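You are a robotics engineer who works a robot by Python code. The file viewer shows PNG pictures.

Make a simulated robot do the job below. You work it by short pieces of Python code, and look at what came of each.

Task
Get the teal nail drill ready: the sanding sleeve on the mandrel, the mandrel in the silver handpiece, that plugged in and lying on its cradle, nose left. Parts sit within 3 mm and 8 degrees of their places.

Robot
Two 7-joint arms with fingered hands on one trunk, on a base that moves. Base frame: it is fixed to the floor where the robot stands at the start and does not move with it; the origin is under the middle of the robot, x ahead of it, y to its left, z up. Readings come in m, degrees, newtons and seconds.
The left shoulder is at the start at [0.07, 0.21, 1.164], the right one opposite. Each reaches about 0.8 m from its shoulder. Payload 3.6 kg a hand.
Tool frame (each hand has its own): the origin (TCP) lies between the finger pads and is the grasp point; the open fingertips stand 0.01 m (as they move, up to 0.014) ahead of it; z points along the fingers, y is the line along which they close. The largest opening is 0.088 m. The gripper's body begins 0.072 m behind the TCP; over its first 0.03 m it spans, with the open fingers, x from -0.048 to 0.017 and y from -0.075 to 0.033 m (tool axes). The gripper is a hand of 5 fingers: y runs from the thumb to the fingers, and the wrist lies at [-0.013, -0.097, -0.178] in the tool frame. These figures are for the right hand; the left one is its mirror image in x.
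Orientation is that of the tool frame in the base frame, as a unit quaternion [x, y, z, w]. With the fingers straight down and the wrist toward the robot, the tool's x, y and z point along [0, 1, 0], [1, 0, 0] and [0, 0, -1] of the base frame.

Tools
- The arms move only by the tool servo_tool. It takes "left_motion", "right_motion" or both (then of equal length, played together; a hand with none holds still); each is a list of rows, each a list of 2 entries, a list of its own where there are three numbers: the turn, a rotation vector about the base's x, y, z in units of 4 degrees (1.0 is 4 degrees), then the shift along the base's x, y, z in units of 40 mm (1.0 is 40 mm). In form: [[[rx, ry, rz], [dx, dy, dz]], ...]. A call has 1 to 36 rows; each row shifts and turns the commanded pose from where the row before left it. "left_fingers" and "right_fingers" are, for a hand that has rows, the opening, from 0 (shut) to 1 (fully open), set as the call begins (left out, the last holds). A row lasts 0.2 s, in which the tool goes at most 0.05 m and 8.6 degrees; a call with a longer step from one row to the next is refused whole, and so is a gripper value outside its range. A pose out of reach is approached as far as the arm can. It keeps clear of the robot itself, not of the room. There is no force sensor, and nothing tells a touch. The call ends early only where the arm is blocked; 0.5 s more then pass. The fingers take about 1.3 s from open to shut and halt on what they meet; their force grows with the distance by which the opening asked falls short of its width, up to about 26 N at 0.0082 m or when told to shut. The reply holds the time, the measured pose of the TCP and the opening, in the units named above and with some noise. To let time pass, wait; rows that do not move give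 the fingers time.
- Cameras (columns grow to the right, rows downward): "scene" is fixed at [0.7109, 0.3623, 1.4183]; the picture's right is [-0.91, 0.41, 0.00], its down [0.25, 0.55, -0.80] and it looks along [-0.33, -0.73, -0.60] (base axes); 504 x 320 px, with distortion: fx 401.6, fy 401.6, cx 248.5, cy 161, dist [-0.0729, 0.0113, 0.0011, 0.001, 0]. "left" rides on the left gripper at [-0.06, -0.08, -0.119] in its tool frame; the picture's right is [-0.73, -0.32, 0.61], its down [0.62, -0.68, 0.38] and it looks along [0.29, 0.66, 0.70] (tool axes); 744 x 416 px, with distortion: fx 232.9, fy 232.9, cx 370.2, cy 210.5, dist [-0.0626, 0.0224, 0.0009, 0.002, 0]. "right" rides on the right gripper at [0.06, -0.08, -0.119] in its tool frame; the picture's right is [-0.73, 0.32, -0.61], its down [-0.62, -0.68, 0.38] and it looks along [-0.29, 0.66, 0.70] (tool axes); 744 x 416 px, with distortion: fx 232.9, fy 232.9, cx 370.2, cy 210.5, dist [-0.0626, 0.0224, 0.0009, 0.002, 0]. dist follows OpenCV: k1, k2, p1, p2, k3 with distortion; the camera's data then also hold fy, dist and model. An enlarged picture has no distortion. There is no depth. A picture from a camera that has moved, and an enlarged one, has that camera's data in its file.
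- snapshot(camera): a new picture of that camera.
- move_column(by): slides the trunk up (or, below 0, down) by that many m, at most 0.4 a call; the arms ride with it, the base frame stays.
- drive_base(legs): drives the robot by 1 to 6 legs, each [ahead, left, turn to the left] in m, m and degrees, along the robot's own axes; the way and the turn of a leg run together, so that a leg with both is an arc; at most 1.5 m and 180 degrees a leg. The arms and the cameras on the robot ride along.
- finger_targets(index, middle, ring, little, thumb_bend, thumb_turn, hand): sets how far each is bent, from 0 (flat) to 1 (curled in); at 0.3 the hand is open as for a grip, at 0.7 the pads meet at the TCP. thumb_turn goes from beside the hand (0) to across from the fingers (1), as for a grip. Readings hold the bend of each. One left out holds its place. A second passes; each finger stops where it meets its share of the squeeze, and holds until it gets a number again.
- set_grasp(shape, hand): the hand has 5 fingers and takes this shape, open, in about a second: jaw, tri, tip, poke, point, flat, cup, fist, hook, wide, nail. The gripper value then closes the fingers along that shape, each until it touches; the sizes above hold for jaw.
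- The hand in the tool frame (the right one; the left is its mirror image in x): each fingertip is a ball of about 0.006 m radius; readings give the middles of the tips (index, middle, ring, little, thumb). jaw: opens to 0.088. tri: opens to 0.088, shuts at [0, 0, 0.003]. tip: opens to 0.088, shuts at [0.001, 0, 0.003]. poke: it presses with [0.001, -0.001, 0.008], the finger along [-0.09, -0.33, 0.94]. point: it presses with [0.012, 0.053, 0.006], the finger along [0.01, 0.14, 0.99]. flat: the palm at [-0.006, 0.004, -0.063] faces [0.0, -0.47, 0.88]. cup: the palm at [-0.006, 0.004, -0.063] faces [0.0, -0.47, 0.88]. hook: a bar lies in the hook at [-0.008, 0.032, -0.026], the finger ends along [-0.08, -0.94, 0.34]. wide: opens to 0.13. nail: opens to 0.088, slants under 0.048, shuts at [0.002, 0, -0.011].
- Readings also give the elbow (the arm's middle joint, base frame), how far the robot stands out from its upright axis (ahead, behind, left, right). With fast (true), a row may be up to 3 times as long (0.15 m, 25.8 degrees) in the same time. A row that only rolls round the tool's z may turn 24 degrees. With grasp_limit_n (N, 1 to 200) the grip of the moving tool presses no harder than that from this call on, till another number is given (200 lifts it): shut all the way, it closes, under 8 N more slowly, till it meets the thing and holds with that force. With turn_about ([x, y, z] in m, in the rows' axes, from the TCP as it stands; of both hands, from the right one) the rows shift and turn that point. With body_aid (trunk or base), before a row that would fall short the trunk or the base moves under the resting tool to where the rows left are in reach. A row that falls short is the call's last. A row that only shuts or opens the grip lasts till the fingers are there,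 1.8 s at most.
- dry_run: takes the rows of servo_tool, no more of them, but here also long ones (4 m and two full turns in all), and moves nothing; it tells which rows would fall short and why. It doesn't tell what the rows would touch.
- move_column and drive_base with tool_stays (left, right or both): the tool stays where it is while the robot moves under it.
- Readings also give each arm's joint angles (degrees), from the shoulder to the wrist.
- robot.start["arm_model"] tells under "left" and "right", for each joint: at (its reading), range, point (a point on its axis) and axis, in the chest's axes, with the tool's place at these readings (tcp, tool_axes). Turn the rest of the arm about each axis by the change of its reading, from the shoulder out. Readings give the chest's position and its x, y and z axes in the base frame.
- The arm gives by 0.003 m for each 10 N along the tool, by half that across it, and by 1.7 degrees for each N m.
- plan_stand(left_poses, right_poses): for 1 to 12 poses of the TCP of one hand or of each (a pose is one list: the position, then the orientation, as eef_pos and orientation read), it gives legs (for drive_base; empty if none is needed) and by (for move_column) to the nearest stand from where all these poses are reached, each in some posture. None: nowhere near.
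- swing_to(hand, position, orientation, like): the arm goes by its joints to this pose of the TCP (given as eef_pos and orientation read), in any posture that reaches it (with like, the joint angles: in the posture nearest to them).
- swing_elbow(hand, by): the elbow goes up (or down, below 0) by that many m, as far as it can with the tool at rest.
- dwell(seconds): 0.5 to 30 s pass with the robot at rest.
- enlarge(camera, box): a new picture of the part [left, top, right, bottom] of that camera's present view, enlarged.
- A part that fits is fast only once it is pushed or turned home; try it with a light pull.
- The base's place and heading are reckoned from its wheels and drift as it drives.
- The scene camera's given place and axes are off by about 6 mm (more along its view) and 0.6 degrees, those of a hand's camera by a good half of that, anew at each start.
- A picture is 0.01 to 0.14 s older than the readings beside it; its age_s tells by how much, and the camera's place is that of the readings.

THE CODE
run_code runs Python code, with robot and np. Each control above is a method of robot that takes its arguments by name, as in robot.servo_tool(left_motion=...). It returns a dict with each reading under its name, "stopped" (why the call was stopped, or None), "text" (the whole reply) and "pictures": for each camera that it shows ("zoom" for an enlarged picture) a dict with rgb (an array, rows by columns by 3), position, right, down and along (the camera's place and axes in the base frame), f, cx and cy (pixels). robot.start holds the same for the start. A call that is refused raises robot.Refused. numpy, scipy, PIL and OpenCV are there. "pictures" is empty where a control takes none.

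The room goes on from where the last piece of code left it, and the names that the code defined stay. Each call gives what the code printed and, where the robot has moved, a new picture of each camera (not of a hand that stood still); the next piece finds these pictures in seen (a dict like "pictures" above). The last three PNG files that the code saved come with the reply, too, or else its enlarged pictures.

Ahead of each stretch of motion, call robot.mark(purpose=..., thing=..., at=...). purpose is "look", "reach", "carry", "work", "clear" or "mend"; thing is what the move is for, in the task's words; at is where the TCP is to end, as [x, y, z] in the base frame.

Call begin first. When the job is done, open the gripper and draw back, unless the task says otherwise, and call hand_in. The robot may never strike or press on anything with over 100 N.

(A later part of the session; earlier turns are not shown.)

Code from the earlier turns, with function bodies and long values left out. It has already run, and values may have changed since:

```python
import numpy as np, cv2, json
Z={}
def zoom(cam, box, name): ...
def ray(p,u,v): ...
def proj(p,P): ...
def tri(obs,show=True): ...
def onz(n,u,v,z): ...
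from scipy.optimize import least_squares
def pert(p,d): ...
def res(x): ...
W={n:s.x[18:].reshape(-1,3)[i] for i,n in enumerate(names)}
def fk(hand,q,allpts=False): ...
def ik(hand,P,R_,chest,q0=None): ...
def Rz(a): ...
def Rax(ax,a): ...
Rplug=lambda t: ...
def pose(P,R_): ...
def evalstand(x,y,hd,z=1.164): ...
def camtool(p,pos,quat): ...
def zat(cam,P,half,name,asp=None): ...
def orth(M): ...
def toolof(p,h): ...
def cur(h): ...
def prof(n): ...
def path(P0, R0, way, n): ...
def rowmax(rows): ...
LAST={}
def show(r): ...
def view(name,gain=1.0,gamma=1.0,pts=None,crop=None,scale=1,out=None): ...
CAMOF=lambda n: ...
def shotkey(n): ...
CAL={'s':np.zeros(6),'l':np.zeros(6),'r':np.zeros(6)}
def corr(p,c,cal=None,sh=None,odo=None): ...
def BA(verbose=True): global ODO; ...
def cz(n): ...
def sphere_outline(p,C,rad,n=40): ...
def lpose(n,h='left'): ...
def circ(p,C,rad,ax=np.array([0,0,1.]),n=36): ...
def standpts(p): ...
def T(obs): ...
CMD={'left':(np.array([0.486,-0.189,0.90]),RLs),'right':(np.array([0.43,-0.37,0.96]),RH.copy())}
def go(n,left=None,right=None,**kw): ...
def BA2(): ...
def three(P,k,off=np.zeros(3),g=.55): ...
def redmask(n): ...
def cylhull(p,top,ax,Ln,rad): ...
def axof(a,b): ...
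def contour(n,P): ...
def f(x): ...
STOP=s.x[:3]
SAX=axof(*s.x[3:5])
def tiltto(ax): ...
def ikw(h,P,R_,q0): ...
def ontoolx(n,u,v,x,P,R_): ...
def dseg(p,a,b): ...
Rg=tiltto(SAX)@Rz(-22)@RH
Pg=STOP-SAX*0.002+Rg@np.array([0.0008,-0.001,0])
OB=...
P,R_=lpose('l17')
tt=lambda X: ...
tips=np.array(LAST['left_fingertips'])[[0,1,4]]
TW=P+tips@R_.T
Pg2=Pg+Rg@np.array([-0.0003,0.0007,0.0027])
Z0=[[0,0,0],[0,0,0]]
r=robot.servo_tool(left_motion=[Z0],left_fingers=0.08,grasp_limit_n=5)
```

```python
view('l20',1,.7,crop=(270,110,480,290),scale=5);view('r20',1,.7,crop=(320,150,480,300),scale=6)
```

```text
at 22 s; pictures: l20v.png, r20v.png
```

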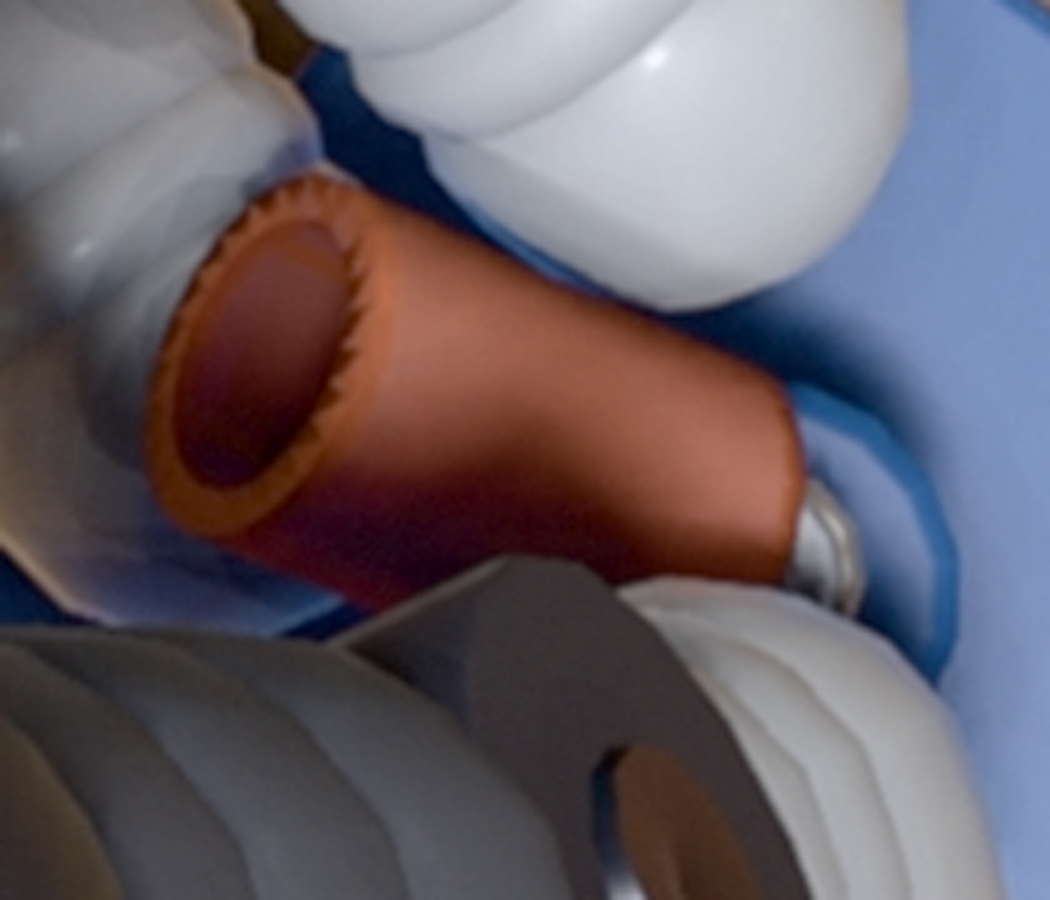

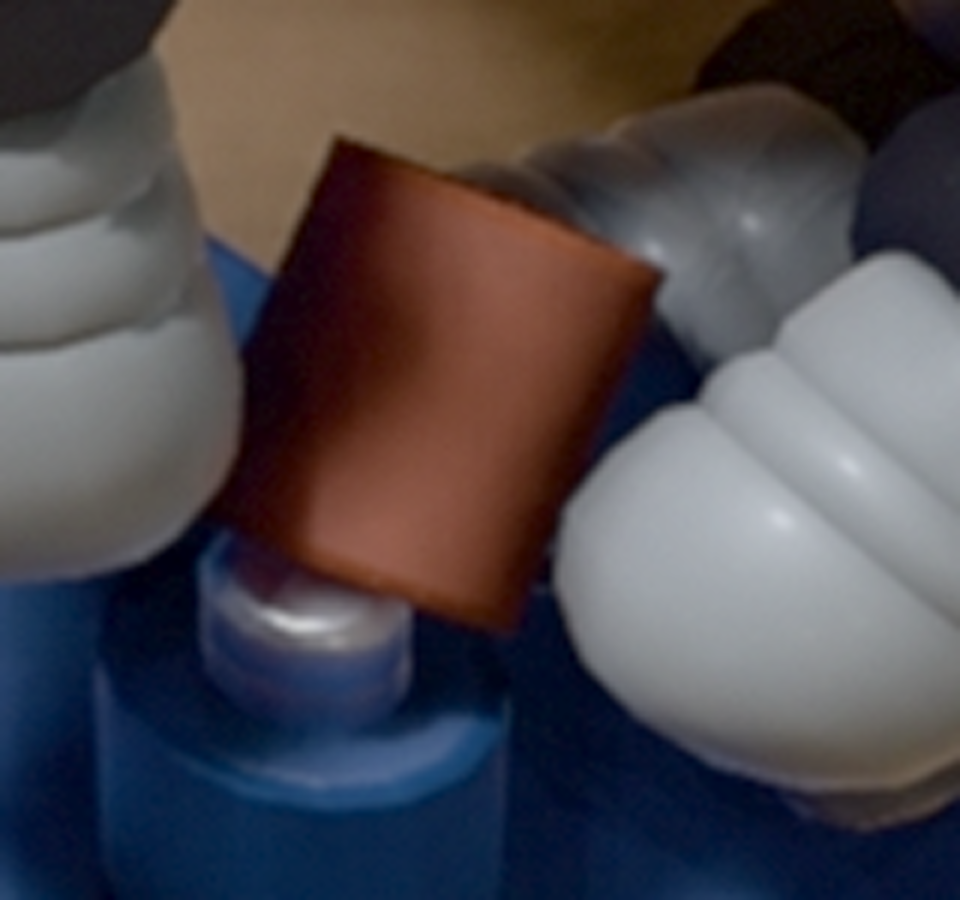

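```python
OB+=[('l20','c2b',610,209),('r20','c1b',525,309),('r20','c2b',387,411)]
def uncrop(pts,ox,oy,sc): return (np.array(pts,float)+.5)/sc-.5+[ox,oy]
def hulldist(h,pts):
    h=h[:,0].astype(float);a=h;b=np.roll(h,-1,0);e=b-a;nn=np.c_[e[:,1],-e[:,0]];nn/=np.linalg.norm(nn,axis=1)[:,None]+1e-12
    if ((h.mean(0)-a)*nn).sum(1).mean()>0: nn=-nn
    return np.einsum('pij,ij->pi',pts[:,None]-a[None],nn).max(1)
def fitsleeve(CT,top0,ax0,centres={},Ln=.0125,rad=.0042,cams=None):
    B=tiltto(ax0) if ax0[2]<0.99999 else np.eye(3)
    cams=cams or {n:cz(n) for n in set(CT)|set(centres)}
    def f(x):
        ax=B@axof(*x[3:5]);r=[]
        for n,c in CT.items(): r+=list(hulldist(cylhull(cams[n],x[:3],ax,Ln,rad),c))
        for n,c in centres.items(): r+=list(2*(proj(cams[n],x[:3])-c))
        return np.array(r)
    s=least_squares(f,np.r_[top0,0,0],x_scale=[.001]*3+[.1,.1],jac=lambda x:np.array([(f(x+d)-f(x-d))/(2*d.max()) for d in np.diag([2e-5]*3+[2e-3]*2)]).T,loss='soft_l1')
    print('rms',np.sqrt(np.mean(s.fun**2)));return s.x[:3],B@axof(*s.x[3:5])
zat('left',W['socket']+[-0.04,0,0.0],75,'l21');zat('left',np.array([0.489,-0.14,0.80]),62,'l22')
def match(new,old,feats,half=14):
    # carry a feature from an older picture of the same camera by template matching
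    out=[]
    for ft in feats:
        o=[x for x in OB if x[0]==old and x[1]==ft][0];u,v=o[2:]
        A=cv2.cvtColor(Z[old]['rgb'],cv2.COLOR_RGB2GRAY).astype(np.float32);Bm=cv2.cvtColor(Z[new]['rgb'],cv2.COLOR_RGB2GRAY).astype(np.float32)
        t=cv2.getRectSubPix(A,(2*half+1,)*2,(float(u),float(v)));g=proj(cz(new),W[ft]);w=cv2.getRectSubPix(Bm,(2*half+41,)*2,(float(g[0]),float(g[1])))
        c=cv2.matchTemplate(w,t,cv2.TM_CCOEFF_NORMED);j,i=np.unravel_index(c.argmax(),c.shape)
        if c.max()<.7 or min(i,j)==0 or max(i,j)==40: print('no match',ft,c.max());continue
        di=(c[j,i-1]-c[j,i+1])/(2*(c[j,i-1]-2*c[j,i]+c[j,i+1]));dj=(c[j-1,i]-c[j+1,i])/(2*(c[j-1,i]-2*c[j,i]+c[j+1,i]))
        out.append((new,ft,float(g[0]+i+di-20),float(g[1]+j+dj-20)))
    print(out);return out
OB+=match('l21','l18',['socket'],25)+match('l22','l19',['mandrelb','c4b','c3b'],20)
BA(False)
CT={'l20':uncrop([(147,430),(152,485),(180,530),(230,548),(300,578),(370,608),(165,350),(200,275),(250,205),(300,178),(350,185),(450,235),(550,280),(650,322),(770,378),(795,420),(804,480),(798,540)],270,110,5),
'r20':uncrop([(337,135),(440,170),(550,218),(662,272),(620,380),(570,505),(512,632),(400,600),(300,562),(213,515),(290,240),(260,320)],320,150,6)}
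t_,a_=fitsleeve(CT,STOP,SAX,{'l20':uncrop([(268,355)],270,110,5)[0]})
P,R_=lpose('l20');tt=lambda X:R_.T@(X-P)
print('world',t_,a_,np.degrees(np.arccos(a_[2])));print('tool top',tt(t_),'bottom',tt(t_-a_*.0125),'axis',R_.T@a_)
for nm,tp in zip(('idx','mid','thumb'),np.array(LAST['left_fingertips'])[[0,1,4]]):
    v=P+R_@(tp+[-.0015,-.0003,-.001])-t_;print(nm,'below top',-v@a_,'radial',np.linalg.norm(v-a_*(v@a_)))
```

```text
[('l21', 'socket', 192.59122070799629, 113.98253019046592)]
[('l22', 'mandrelb', 359.913044147279, 222.671599402811), ('l22', 'c4b', 230.4999798374467, 198.17960799658442), ('l22', 'c3b', 449.96838607001246, 390.10282200030565)]
rms 0.7867183124484466
world [ 0.501  -0.1821  0.8068] [0.7373 0.2838 0.6131] 52.18655259951512
tool top [ 0.0008  0.0037 -0.0052] bottom [-0.0012  0.0011  0.0069] axis [ 0.1628  0.2109 -0.9639]
idx below top 0.008911346362262058 radial 0.010373758521268893
mid below top 0.004082704661535957 radial 0.008491408995726738
thumb below top 0.009351001292775543 radial 0.011851241358914702
at 22 s; pictures: l21.png, l22.png
```

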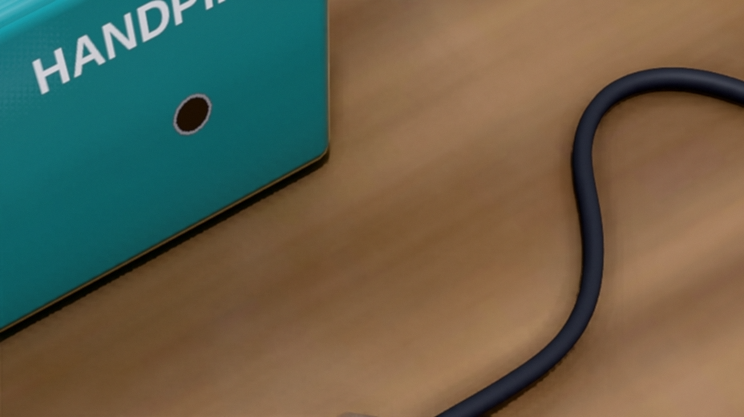

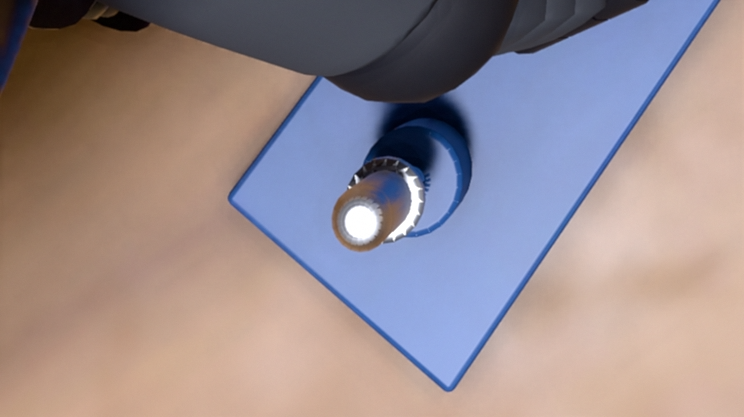

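```python
d=np.array([0.6,0.24,0.76]);d/=np.linalg.norm(d)
Pg3=Pg2+d*0.007
robot.mark(purpose='carry',thing='sanding sleeve',at=list(map(float,Pg3)))
r=go(3,left=[(Pg3,Rg)])
three(Pg3,23,np.array([0,0.004,0]),.7)
view('l23',1,.7,crop=(270,110,480,290),scale=5);view('r23',1,.7)
```

```text
left max row [0.0023 0.    ]
stopped None t 23.0
left [0.4998, -0.1806, 0.8114] [0.787, 0.531, -0.311, -0.057] gap 0.0067 q [85.6, 32.3, -115.9, 94.3, 84.7, -35.2, 68.3] 
   tips [[-0.0073, 0.0085, 0.0044], [0.0066, 0.0097, 0.002], [0.0211, -0.006, -0.0457], [0.031, -0.0069, -0.052], [-0.0001, -0.0113, 0.0025]] [0.66, 0.67, 0.95, 0.96, 0.67, 1.0]
right [0.4306, -0.369, 0.9609] [0.707, 0.707, -0.001, 0.0] gap 0.0876 q [-47.0, 136.0, 33.3, 127.0, 56.4, -36.6, 79.3] 
   tips [[0.0044, 0.0488, 0.002], [-0.0089, 0.0497, 0.0038], [-0.023, 0.05, 0.0002], [-0.0353, 0.0486, -0.0164], [0.0001, -0.0494, 0.001]] [0.3, 0.3, 0.3, 0.3, 0.3, 0.97]
chest [0.0285, -0.0633, 1.1623]
at 23 s; pictures: scene, left, s23v.png, l23v.png, r23v.png
```

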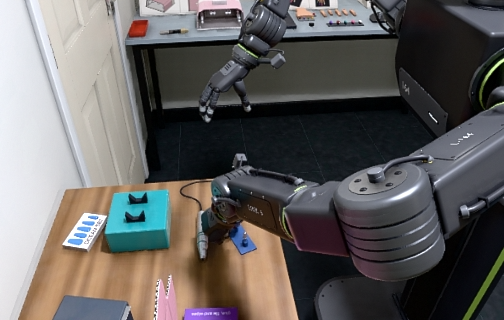

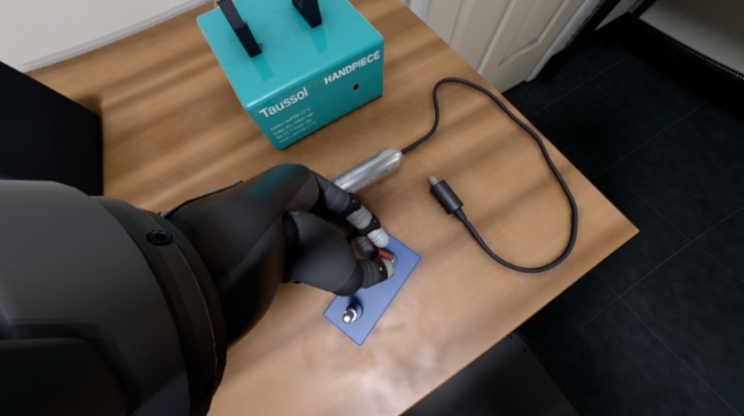

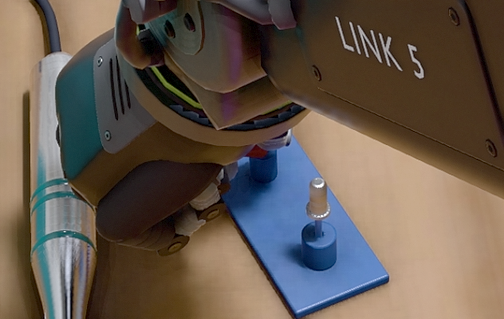

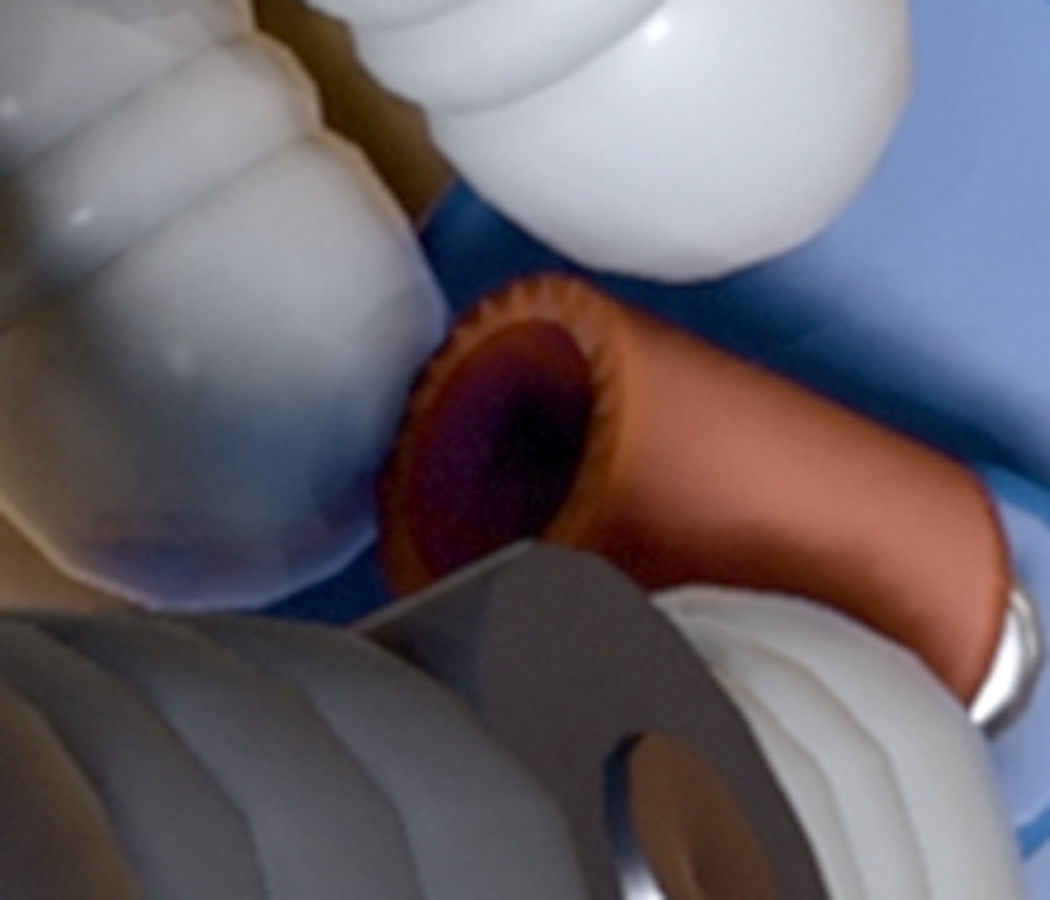

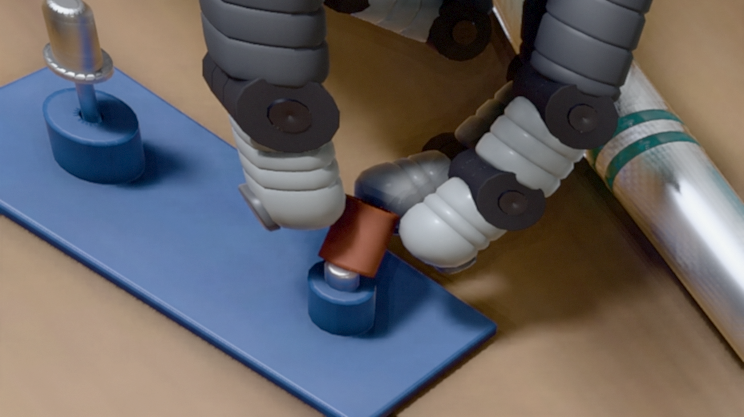

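```python
zat('left',W['socket']+[-0.04,0,0.0],75,'l24');zat('left',np.array([0.489,-0.14,0.80]),62,'l25')
OB+=match('l24','l18',['socket'],25)+match('l25','l19',['mandrelb','c4b','c3b'],20)+match('r23','r17',['c1b'],14)
view('l23',1,.6,crop=(220,40,520,330),scale=3.5,out='a');view('r23',1,.6,crop=(230,130,490,340),scale=4.5,out='b');view('s23',1,.6,crop=(210,120,320,200),scale=8,out='c')
```

```text
[('l24', 'socket', 196.46192219197812, 118.95474986111753)]
[('l25', 'mandrelb', 367.6652166323885, 229.93737368554838), ('l25', 'c4b', 229.62966322785508, 203.30251040438742), ('l25', 'c3b', 445.03412092401715, 390.4607281490359)]
[('r23', 'c1b', 500.10375217030264, 324.2414913981606)]
at 23 s; pictures: a.png, b.png, c.png
```

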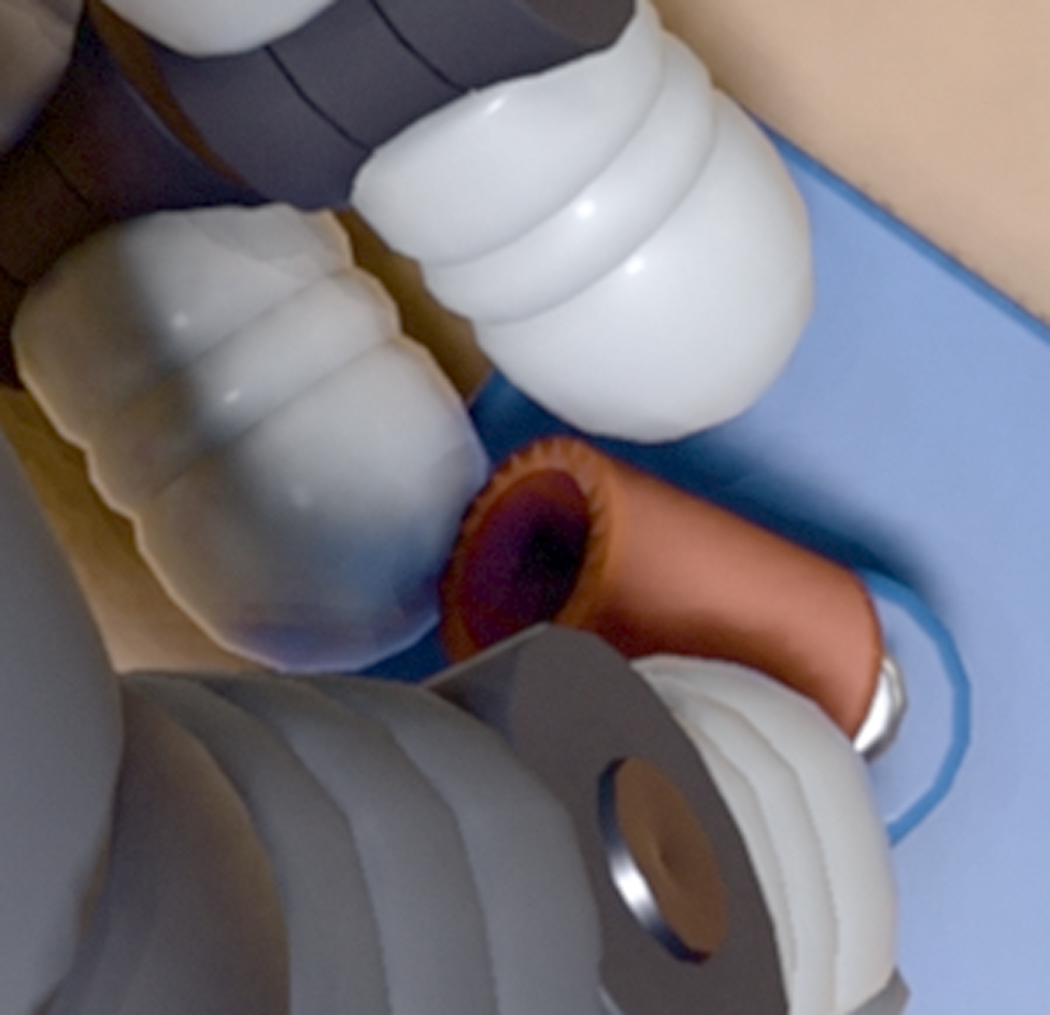

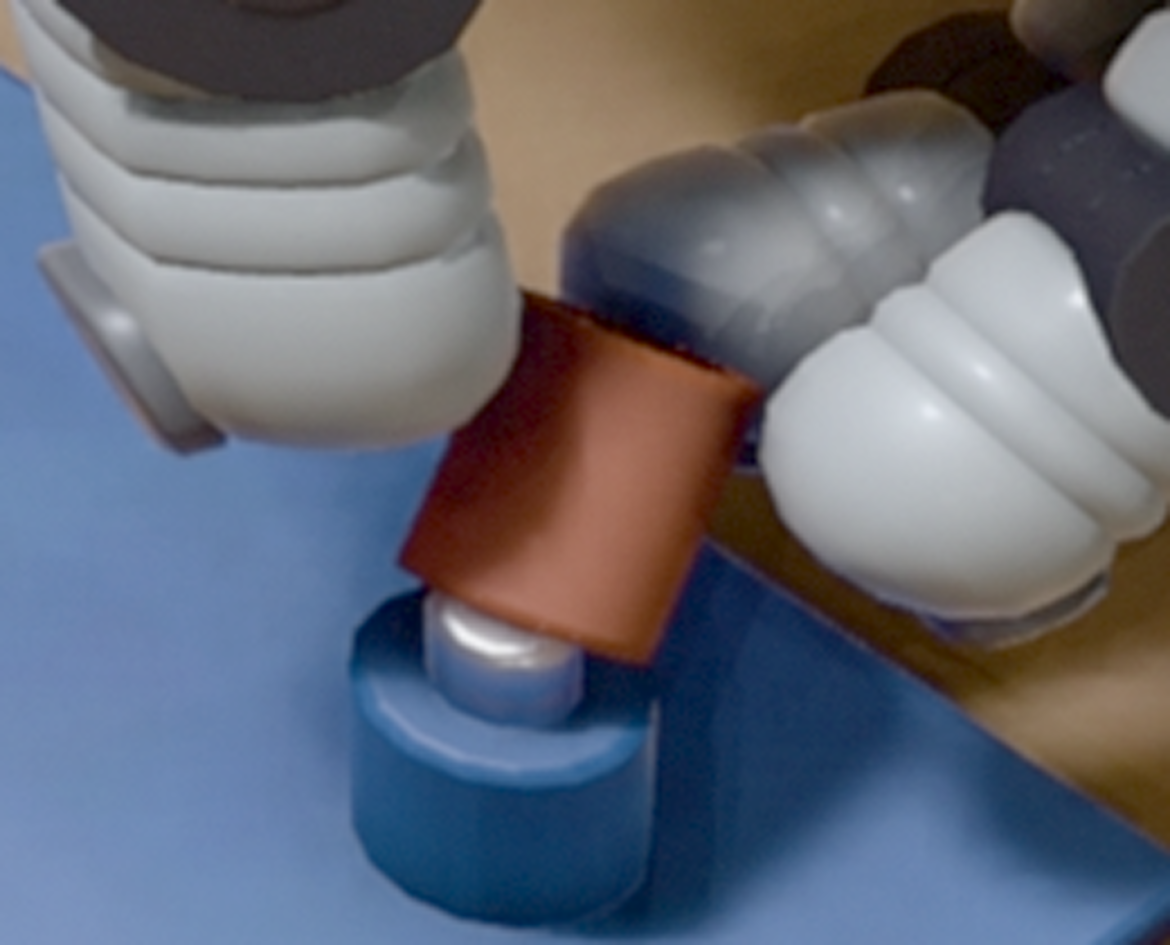

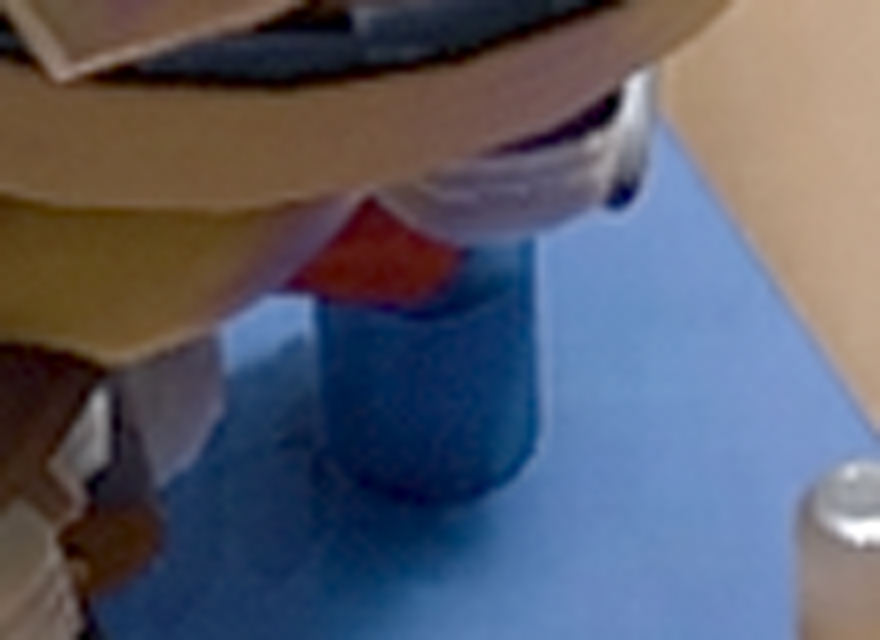

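```python
BA(False)
CT={'l23':uncrop([(442,590),(446,650),(462,530),(495,470),(540,440),(580,440),(680,482),(770,526),(860,572),(880,630),(878,690),(855,738)],220,40,3.5),
'r23':uncrop([(528,293),(640,332),(725,364),(760,392),(705,530),(652,663),(560,638),(470,603),(400,563),(450,440)],230,130,4.5)}
t_,a_=fitsleeve(CT,t_,a_,{'l23':uncrop([(527,560)],220,40,3.5)[0]})
P,R_=lpose('l23');tt=lambda X:R_.T@(X-P)
print('TCP',P)
print('world',t_,a_,np.degrees(np.arccos(a_[2])));print('tool top',tt(t_),'bottom',tt(t_-a_*.0125),'axis',R_.T@a_)
def fitball(obs,C0,rad=None):
    def f(x):
        r=[]
        for n,pts in obs.items():
            p=cz(n)
            for u,v in pts:
                o,d=ray(p,u,v);w=x[:3]-o;r.append(np.linalg.norm(w-d*(w@d))-(rad or x[3]))
        return np.r_[r,0.01*(x[3]-.0055)]*1000
    s=least_squares(f,np.r_[C0,.0055],x_scale=.001);return s.x[:3],rad or s.x[3],np.sqrt(np.mean(s.fun**2))
tips=np.array(LAST['left_fingertips'])
B={}
B['idx']=fitball({'l23':uncrop([(490,365),(540,405),(590,433),(650,442),(730,418),(790,360),(812,290),(806,210)],220,40,3.5),'r23':uncrop([(810,350),(768,405),(760,455),(790,530),(850,580),(930,612)],230,130,4.5)},P+R_@tips[0])
B['mid']=fitball({'l23':uncrop([(170,595),(220,645),(290,672),(360,668),(435,628),(488,470),(470,410)],220,40,3.5),'r23':uncrop([(562,290),(562,235),(595,190),(650,160),(700,147)],230,130,4.5)},P+R_@tips[1])
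B['th']=fitball({'l23':uncrop([(660,657),(740,665),(810,705),(860,765),(888,840),(893,930)],220,40,3.5),'r23':uncrop([(500,230),(520,300),(516,365),(470,425),(400,447),(310,450),(230,438)],230,130,4.5)},P+R_@tips[4])
for k,(C,rad,e) in B.items():
    v=C-t_;al=v@a_;rr=np.linalg.norm(v-a_*al);gap=np.hypot(max(al,0),rr-.0042)-rad
    print(k,'tool',tt(C),'rad',round(rad,4),'err',round(e,2),'above top',round(al,4),'radial',round(rr,4),'gap',round(gap,4))
peg=onz(cz('r23'),*uncrop([(503,690)],230,130,4.5)[0],.7962);print('pedestal',peg,'sleeve bottom',t_-a_*.0125)
```

```text
rms 1.9085928108886836
TCP [ 0.4999 -0.1811  0.8104]
world [ 0.5007 -0.1824  0.8059] [0.7365 0.2619 0.6236] 51.41699147579685
tool top [0.001  0.0031 0.0035] bottom [-0.0007  0.0004  0.0155] axis [ 0.1388  0.2149 -0.9667]
idx tool [-0.007   0.0096  0.0039] rad 0.0059 err 0.21 above top -0.0001 radial 0.0104 gap 0.0002
mid tool [0.0072 0.0099 0.0028] rad 0.006 err 0.11 above top 0.0029 radial 0.0087 gap -0.0006
th tool [ 0.0003 -0.0105  0.0029] rad 0.0068 err 0.16 above top -0.0024 radial 0.0133 gap 0.0023
pedestal [ 0.4885 -0.1867  0.7962] sleeve bottom [ 0.4915 -0.1857  0.7981]
at 23 s; pictures: none, as the robot has not moved
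```

```python
steps=np.array([(-0.0005,-0.0012,0.0004),(-0.0004,-0.0012,0.0010),(0,-0.0006,0.0016),(0,-0.0002,0.0018),(0,0,0.0012)])
Pg4=Pg3+Rg@steps.sum(0)
robot.mark(purpose='mend',thing='sanding sleeve',at=list(map(float,Pg4)))
r=robot.servo_tool(left_motion=[[[0,0,0],list(map(float,Rg@s/0.04))] for s in steps]);show(r);CMD['left']=(Pg4,Rg)
three(Pg4,26,np.array([0,0.004,0]),.7)
view('l26',1,.6,crop=(220,40,520,330),scale=3.5,out='a');view('r26',1,.6,crop=(250,110,510,320),scale=4.5,out='b')
```

```text
stopped None t 24.6
left [0.4949, -0.1819, 0.8082] [0.787, 0.531, -0.311, -0.057] gap 0.0067 q [85.3, 32.3, -116.2, 95.2, 83.1, -34.9, 70.0] 
   tips [[-0.0073, 0.0085, 0.0044], [0.0066, 0.0097, 0.002], [0.0211, -0.006, -0.0457], [0.031, -0.0069, -0.052], [-0.0001, -0.0113, 0.0025]] [0.66, 0.67, 0.95, 0.96, 0.67, 1.0]
right [0.4307, -0.3691, 0.9608] [0.707, 0.707, -0.001, 0.0] gap 0.0876 q [-47.0, 136.0, 33.3, 127.0, 56.4, -36.6, 79.3] 
   tips [[0.0044, 0.0488, 0.002], [-0.0089, 0.0497, 0.0038], [-0.023, 0.05, 0.0002], [-0.0353, 0.0486, -0.0164], [0.0001, -0.0494, 0.001]] [0.3, 0.3, 0.3, 0.3, 0.3, 0.97]
chest [0.0285, -0.0634, 1.1623]
at 25 s; pictures: scene, left, s26v.png, a.png, b.png
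```

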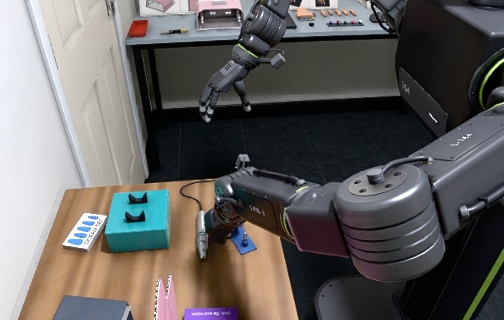

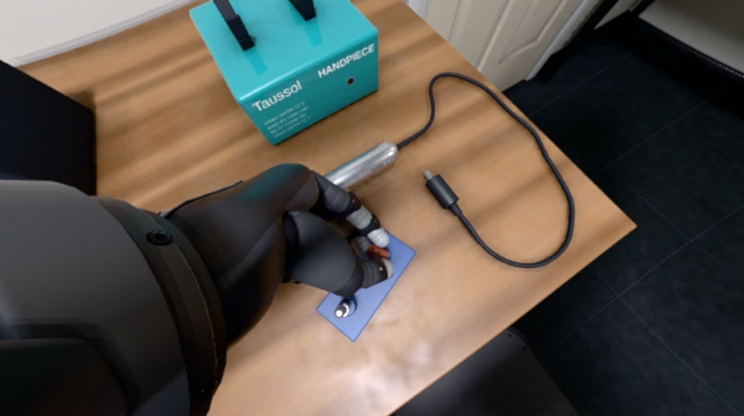

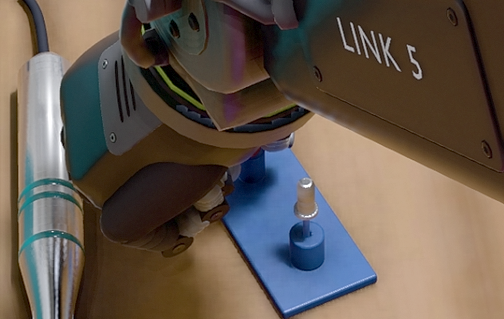

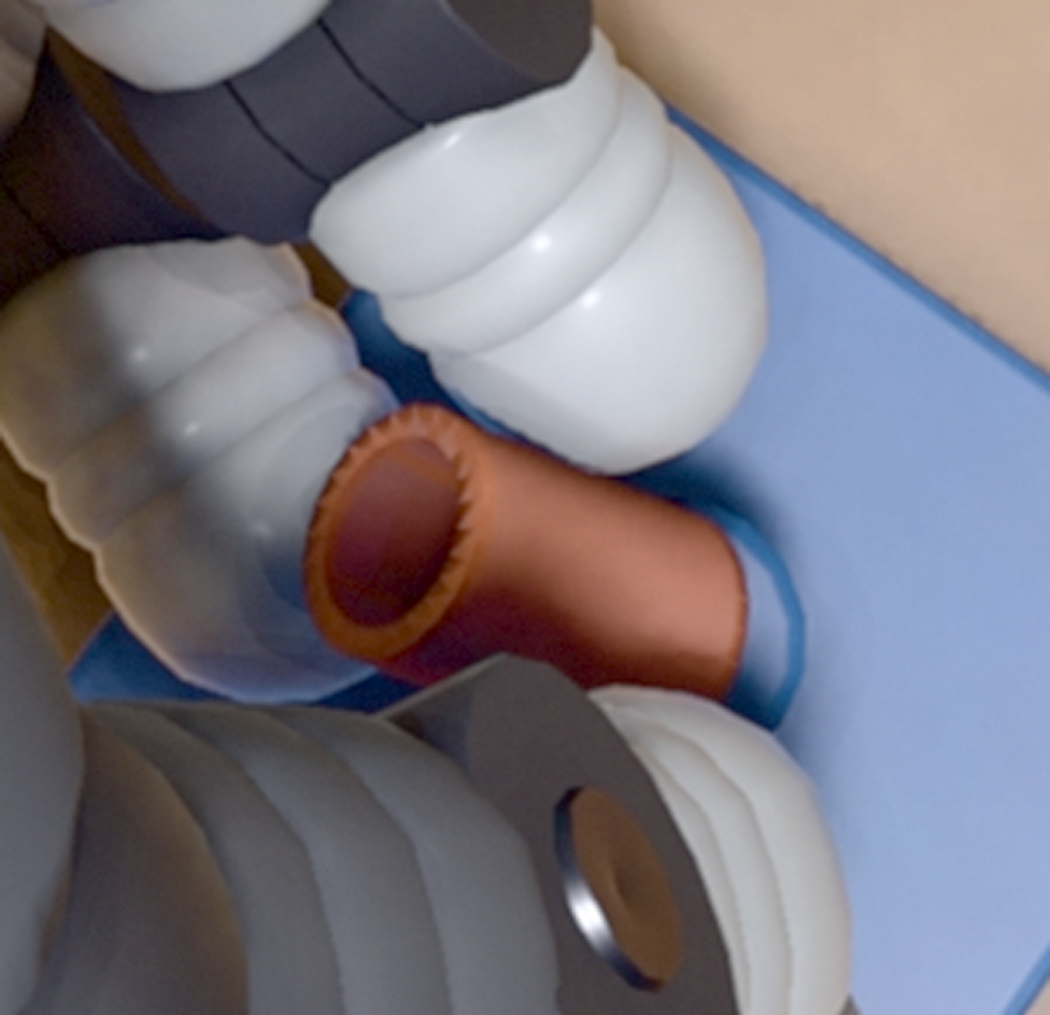

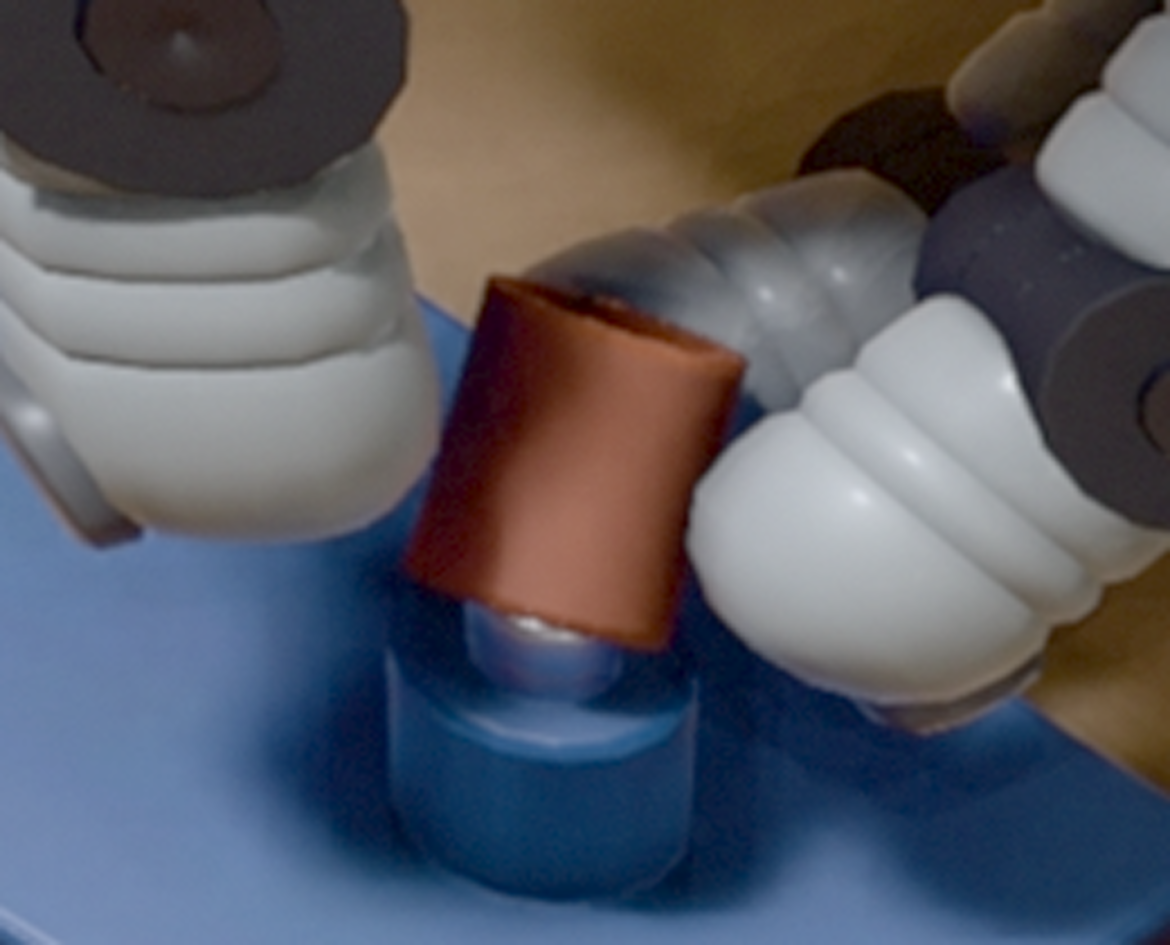

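```python
r=robot.servo_tool(left_motion=[Z0],left_fingers=0.0,grasp_limit_n=4);show(r)
three(Pg4,27,np.array([0,0.004,0]),.7)
view('l27',1,.6,crop=(220,40,520,330),scale=3.5,out='a');view('r27',1,.6,crop=(250,110,510,320),scale=4.5,out='b')
```

```text
stopped None t 26.1
left [0.4947, -0.1816, 0.8083] [0.787, 0.531, -0.311, -0.057] gap 0.0 q [85.3, 32.3, -116.2, 95.2, 83.1, -34.9, 70.0] 
   tips [[-0.0062, 0.0013, 0.003], [0.0081, 0.0078, 0.003], [0.0213, -0.0059, -0.051], [0.0306, -0.006, -0.0556], [-0.0014, -0.005, 0.0018]] [0.71, 0.69, 0.98, 1.0, 0.7, 1.0]
right [0.4306, -0.369, 0.9609] [0.707, 0.707, -0.001, 0.0] gap 0.0876 q [-47.0, 136.0, 33.3, 127.0, 56.4, -36.6, 79.3] 
   tips [[0.0044, 0.0488, 0.002], [-0.0089, 0.0497, 0.0038], [-0.023, 0.05, 0.0002], [-0.0353, 0.0486, -0.0164], [0.0001, -0.0494, 0.001]] [0.3, 0.3, 0.3, 0.3, 0.3, 0.97]
chest [0.0283, -0.0633, 1.1623]
at 26 s; pictures: scene, left, s27v.png, a.png, b.png
```

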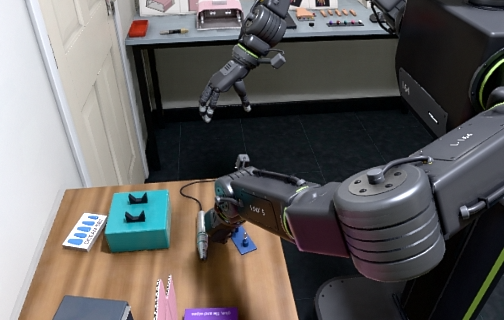

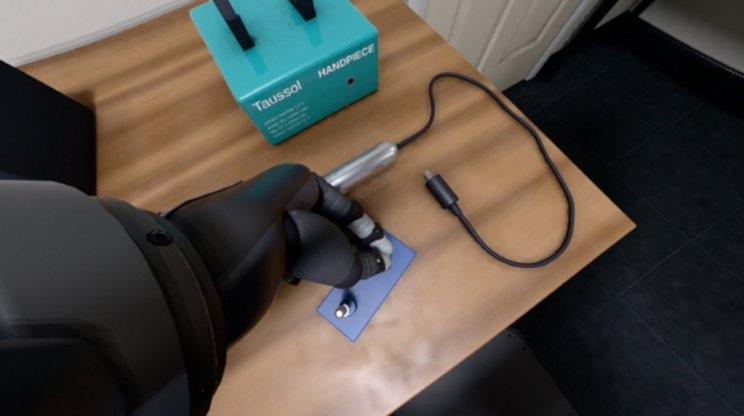

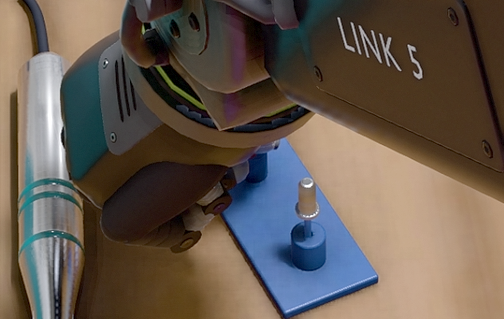

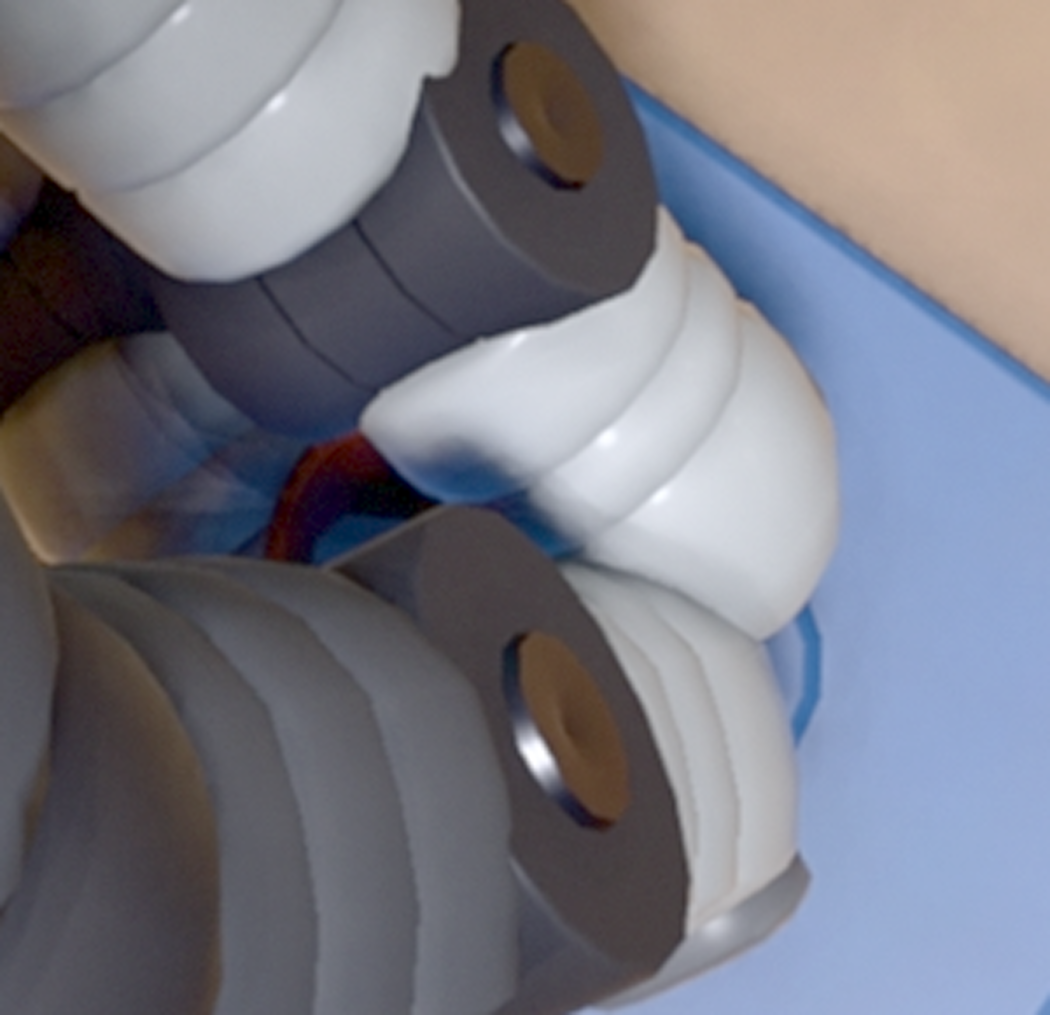

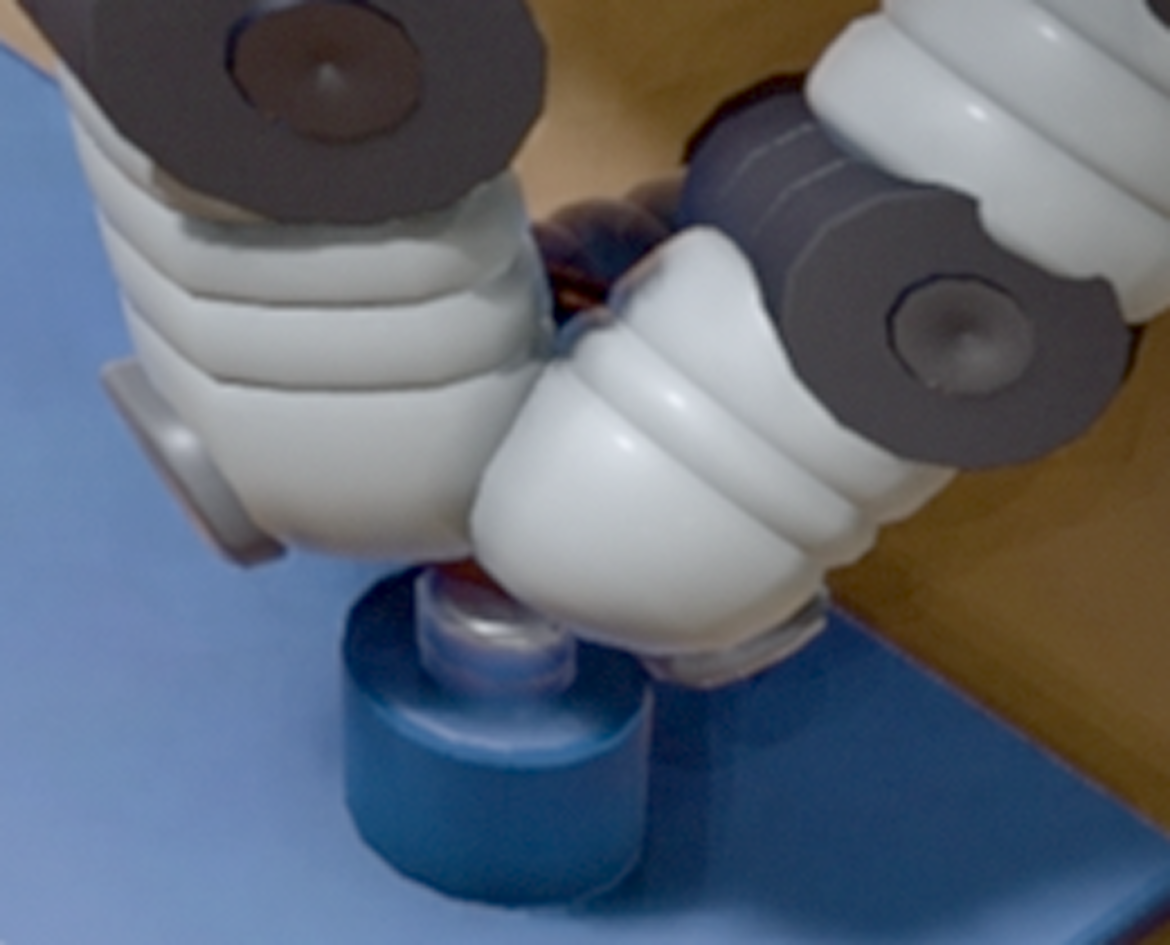

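```python
r=robot.servo_tool(left_motion=[Z0],left_fingers=0.04,grasp_limit_n=4);show(r)
three(Pg4,28,np.array([0,0.004,0]),.7)
view('l28',1,.6,crop=(220,40,520,330),scale=3.5,out='a');view('r28',1,.6,crop=(250,110,510,320),scale=4.5,out='b')
```

```text
stopped None t 27.1
left [0.4948, -0.1817, 0.8081] [0.787, 0.531, -0.311, -0.057] gap 0.003 q [85.3, 32.3, -116.2, 95.2, 83.1, -34.9, 70.0] 
   tips [[-0.0064, 0.0045, 0.0037], [0.0071, 0.0102, 0.0043], [0.0207, -0.0064, -0.0506], [0.0295, -0.0075, -0.0547], [-0.0012, -0.0066, 0.0022]] [0.71, 0.66, 0.98, 0.99, 0.69, 1.0]
right [0.4306, -0.369, 0.9609] [0.707, 0.707, -0.001, 0.0] gap 0.0876 q [-47.0, 136.0, 33.3, 127.0, 56.4, -36.6, 79.3] 
   tips [[0.0044, 0.0488, 0.002], [-0.0089, 0.0497, 0.0038], [-0.023, 0.05, 0.0002], [-0.0353, 0.0486, -0.0164], [0.0001, -0.0494, 0.001]] [0.3, 0.3, 0.3, 0.3, 0.3, 0.97]
chest [0.0285, -0.0633, 1.1623]
at 27 s; pictures: scene, left, s28v.png, a.png, b.png
```

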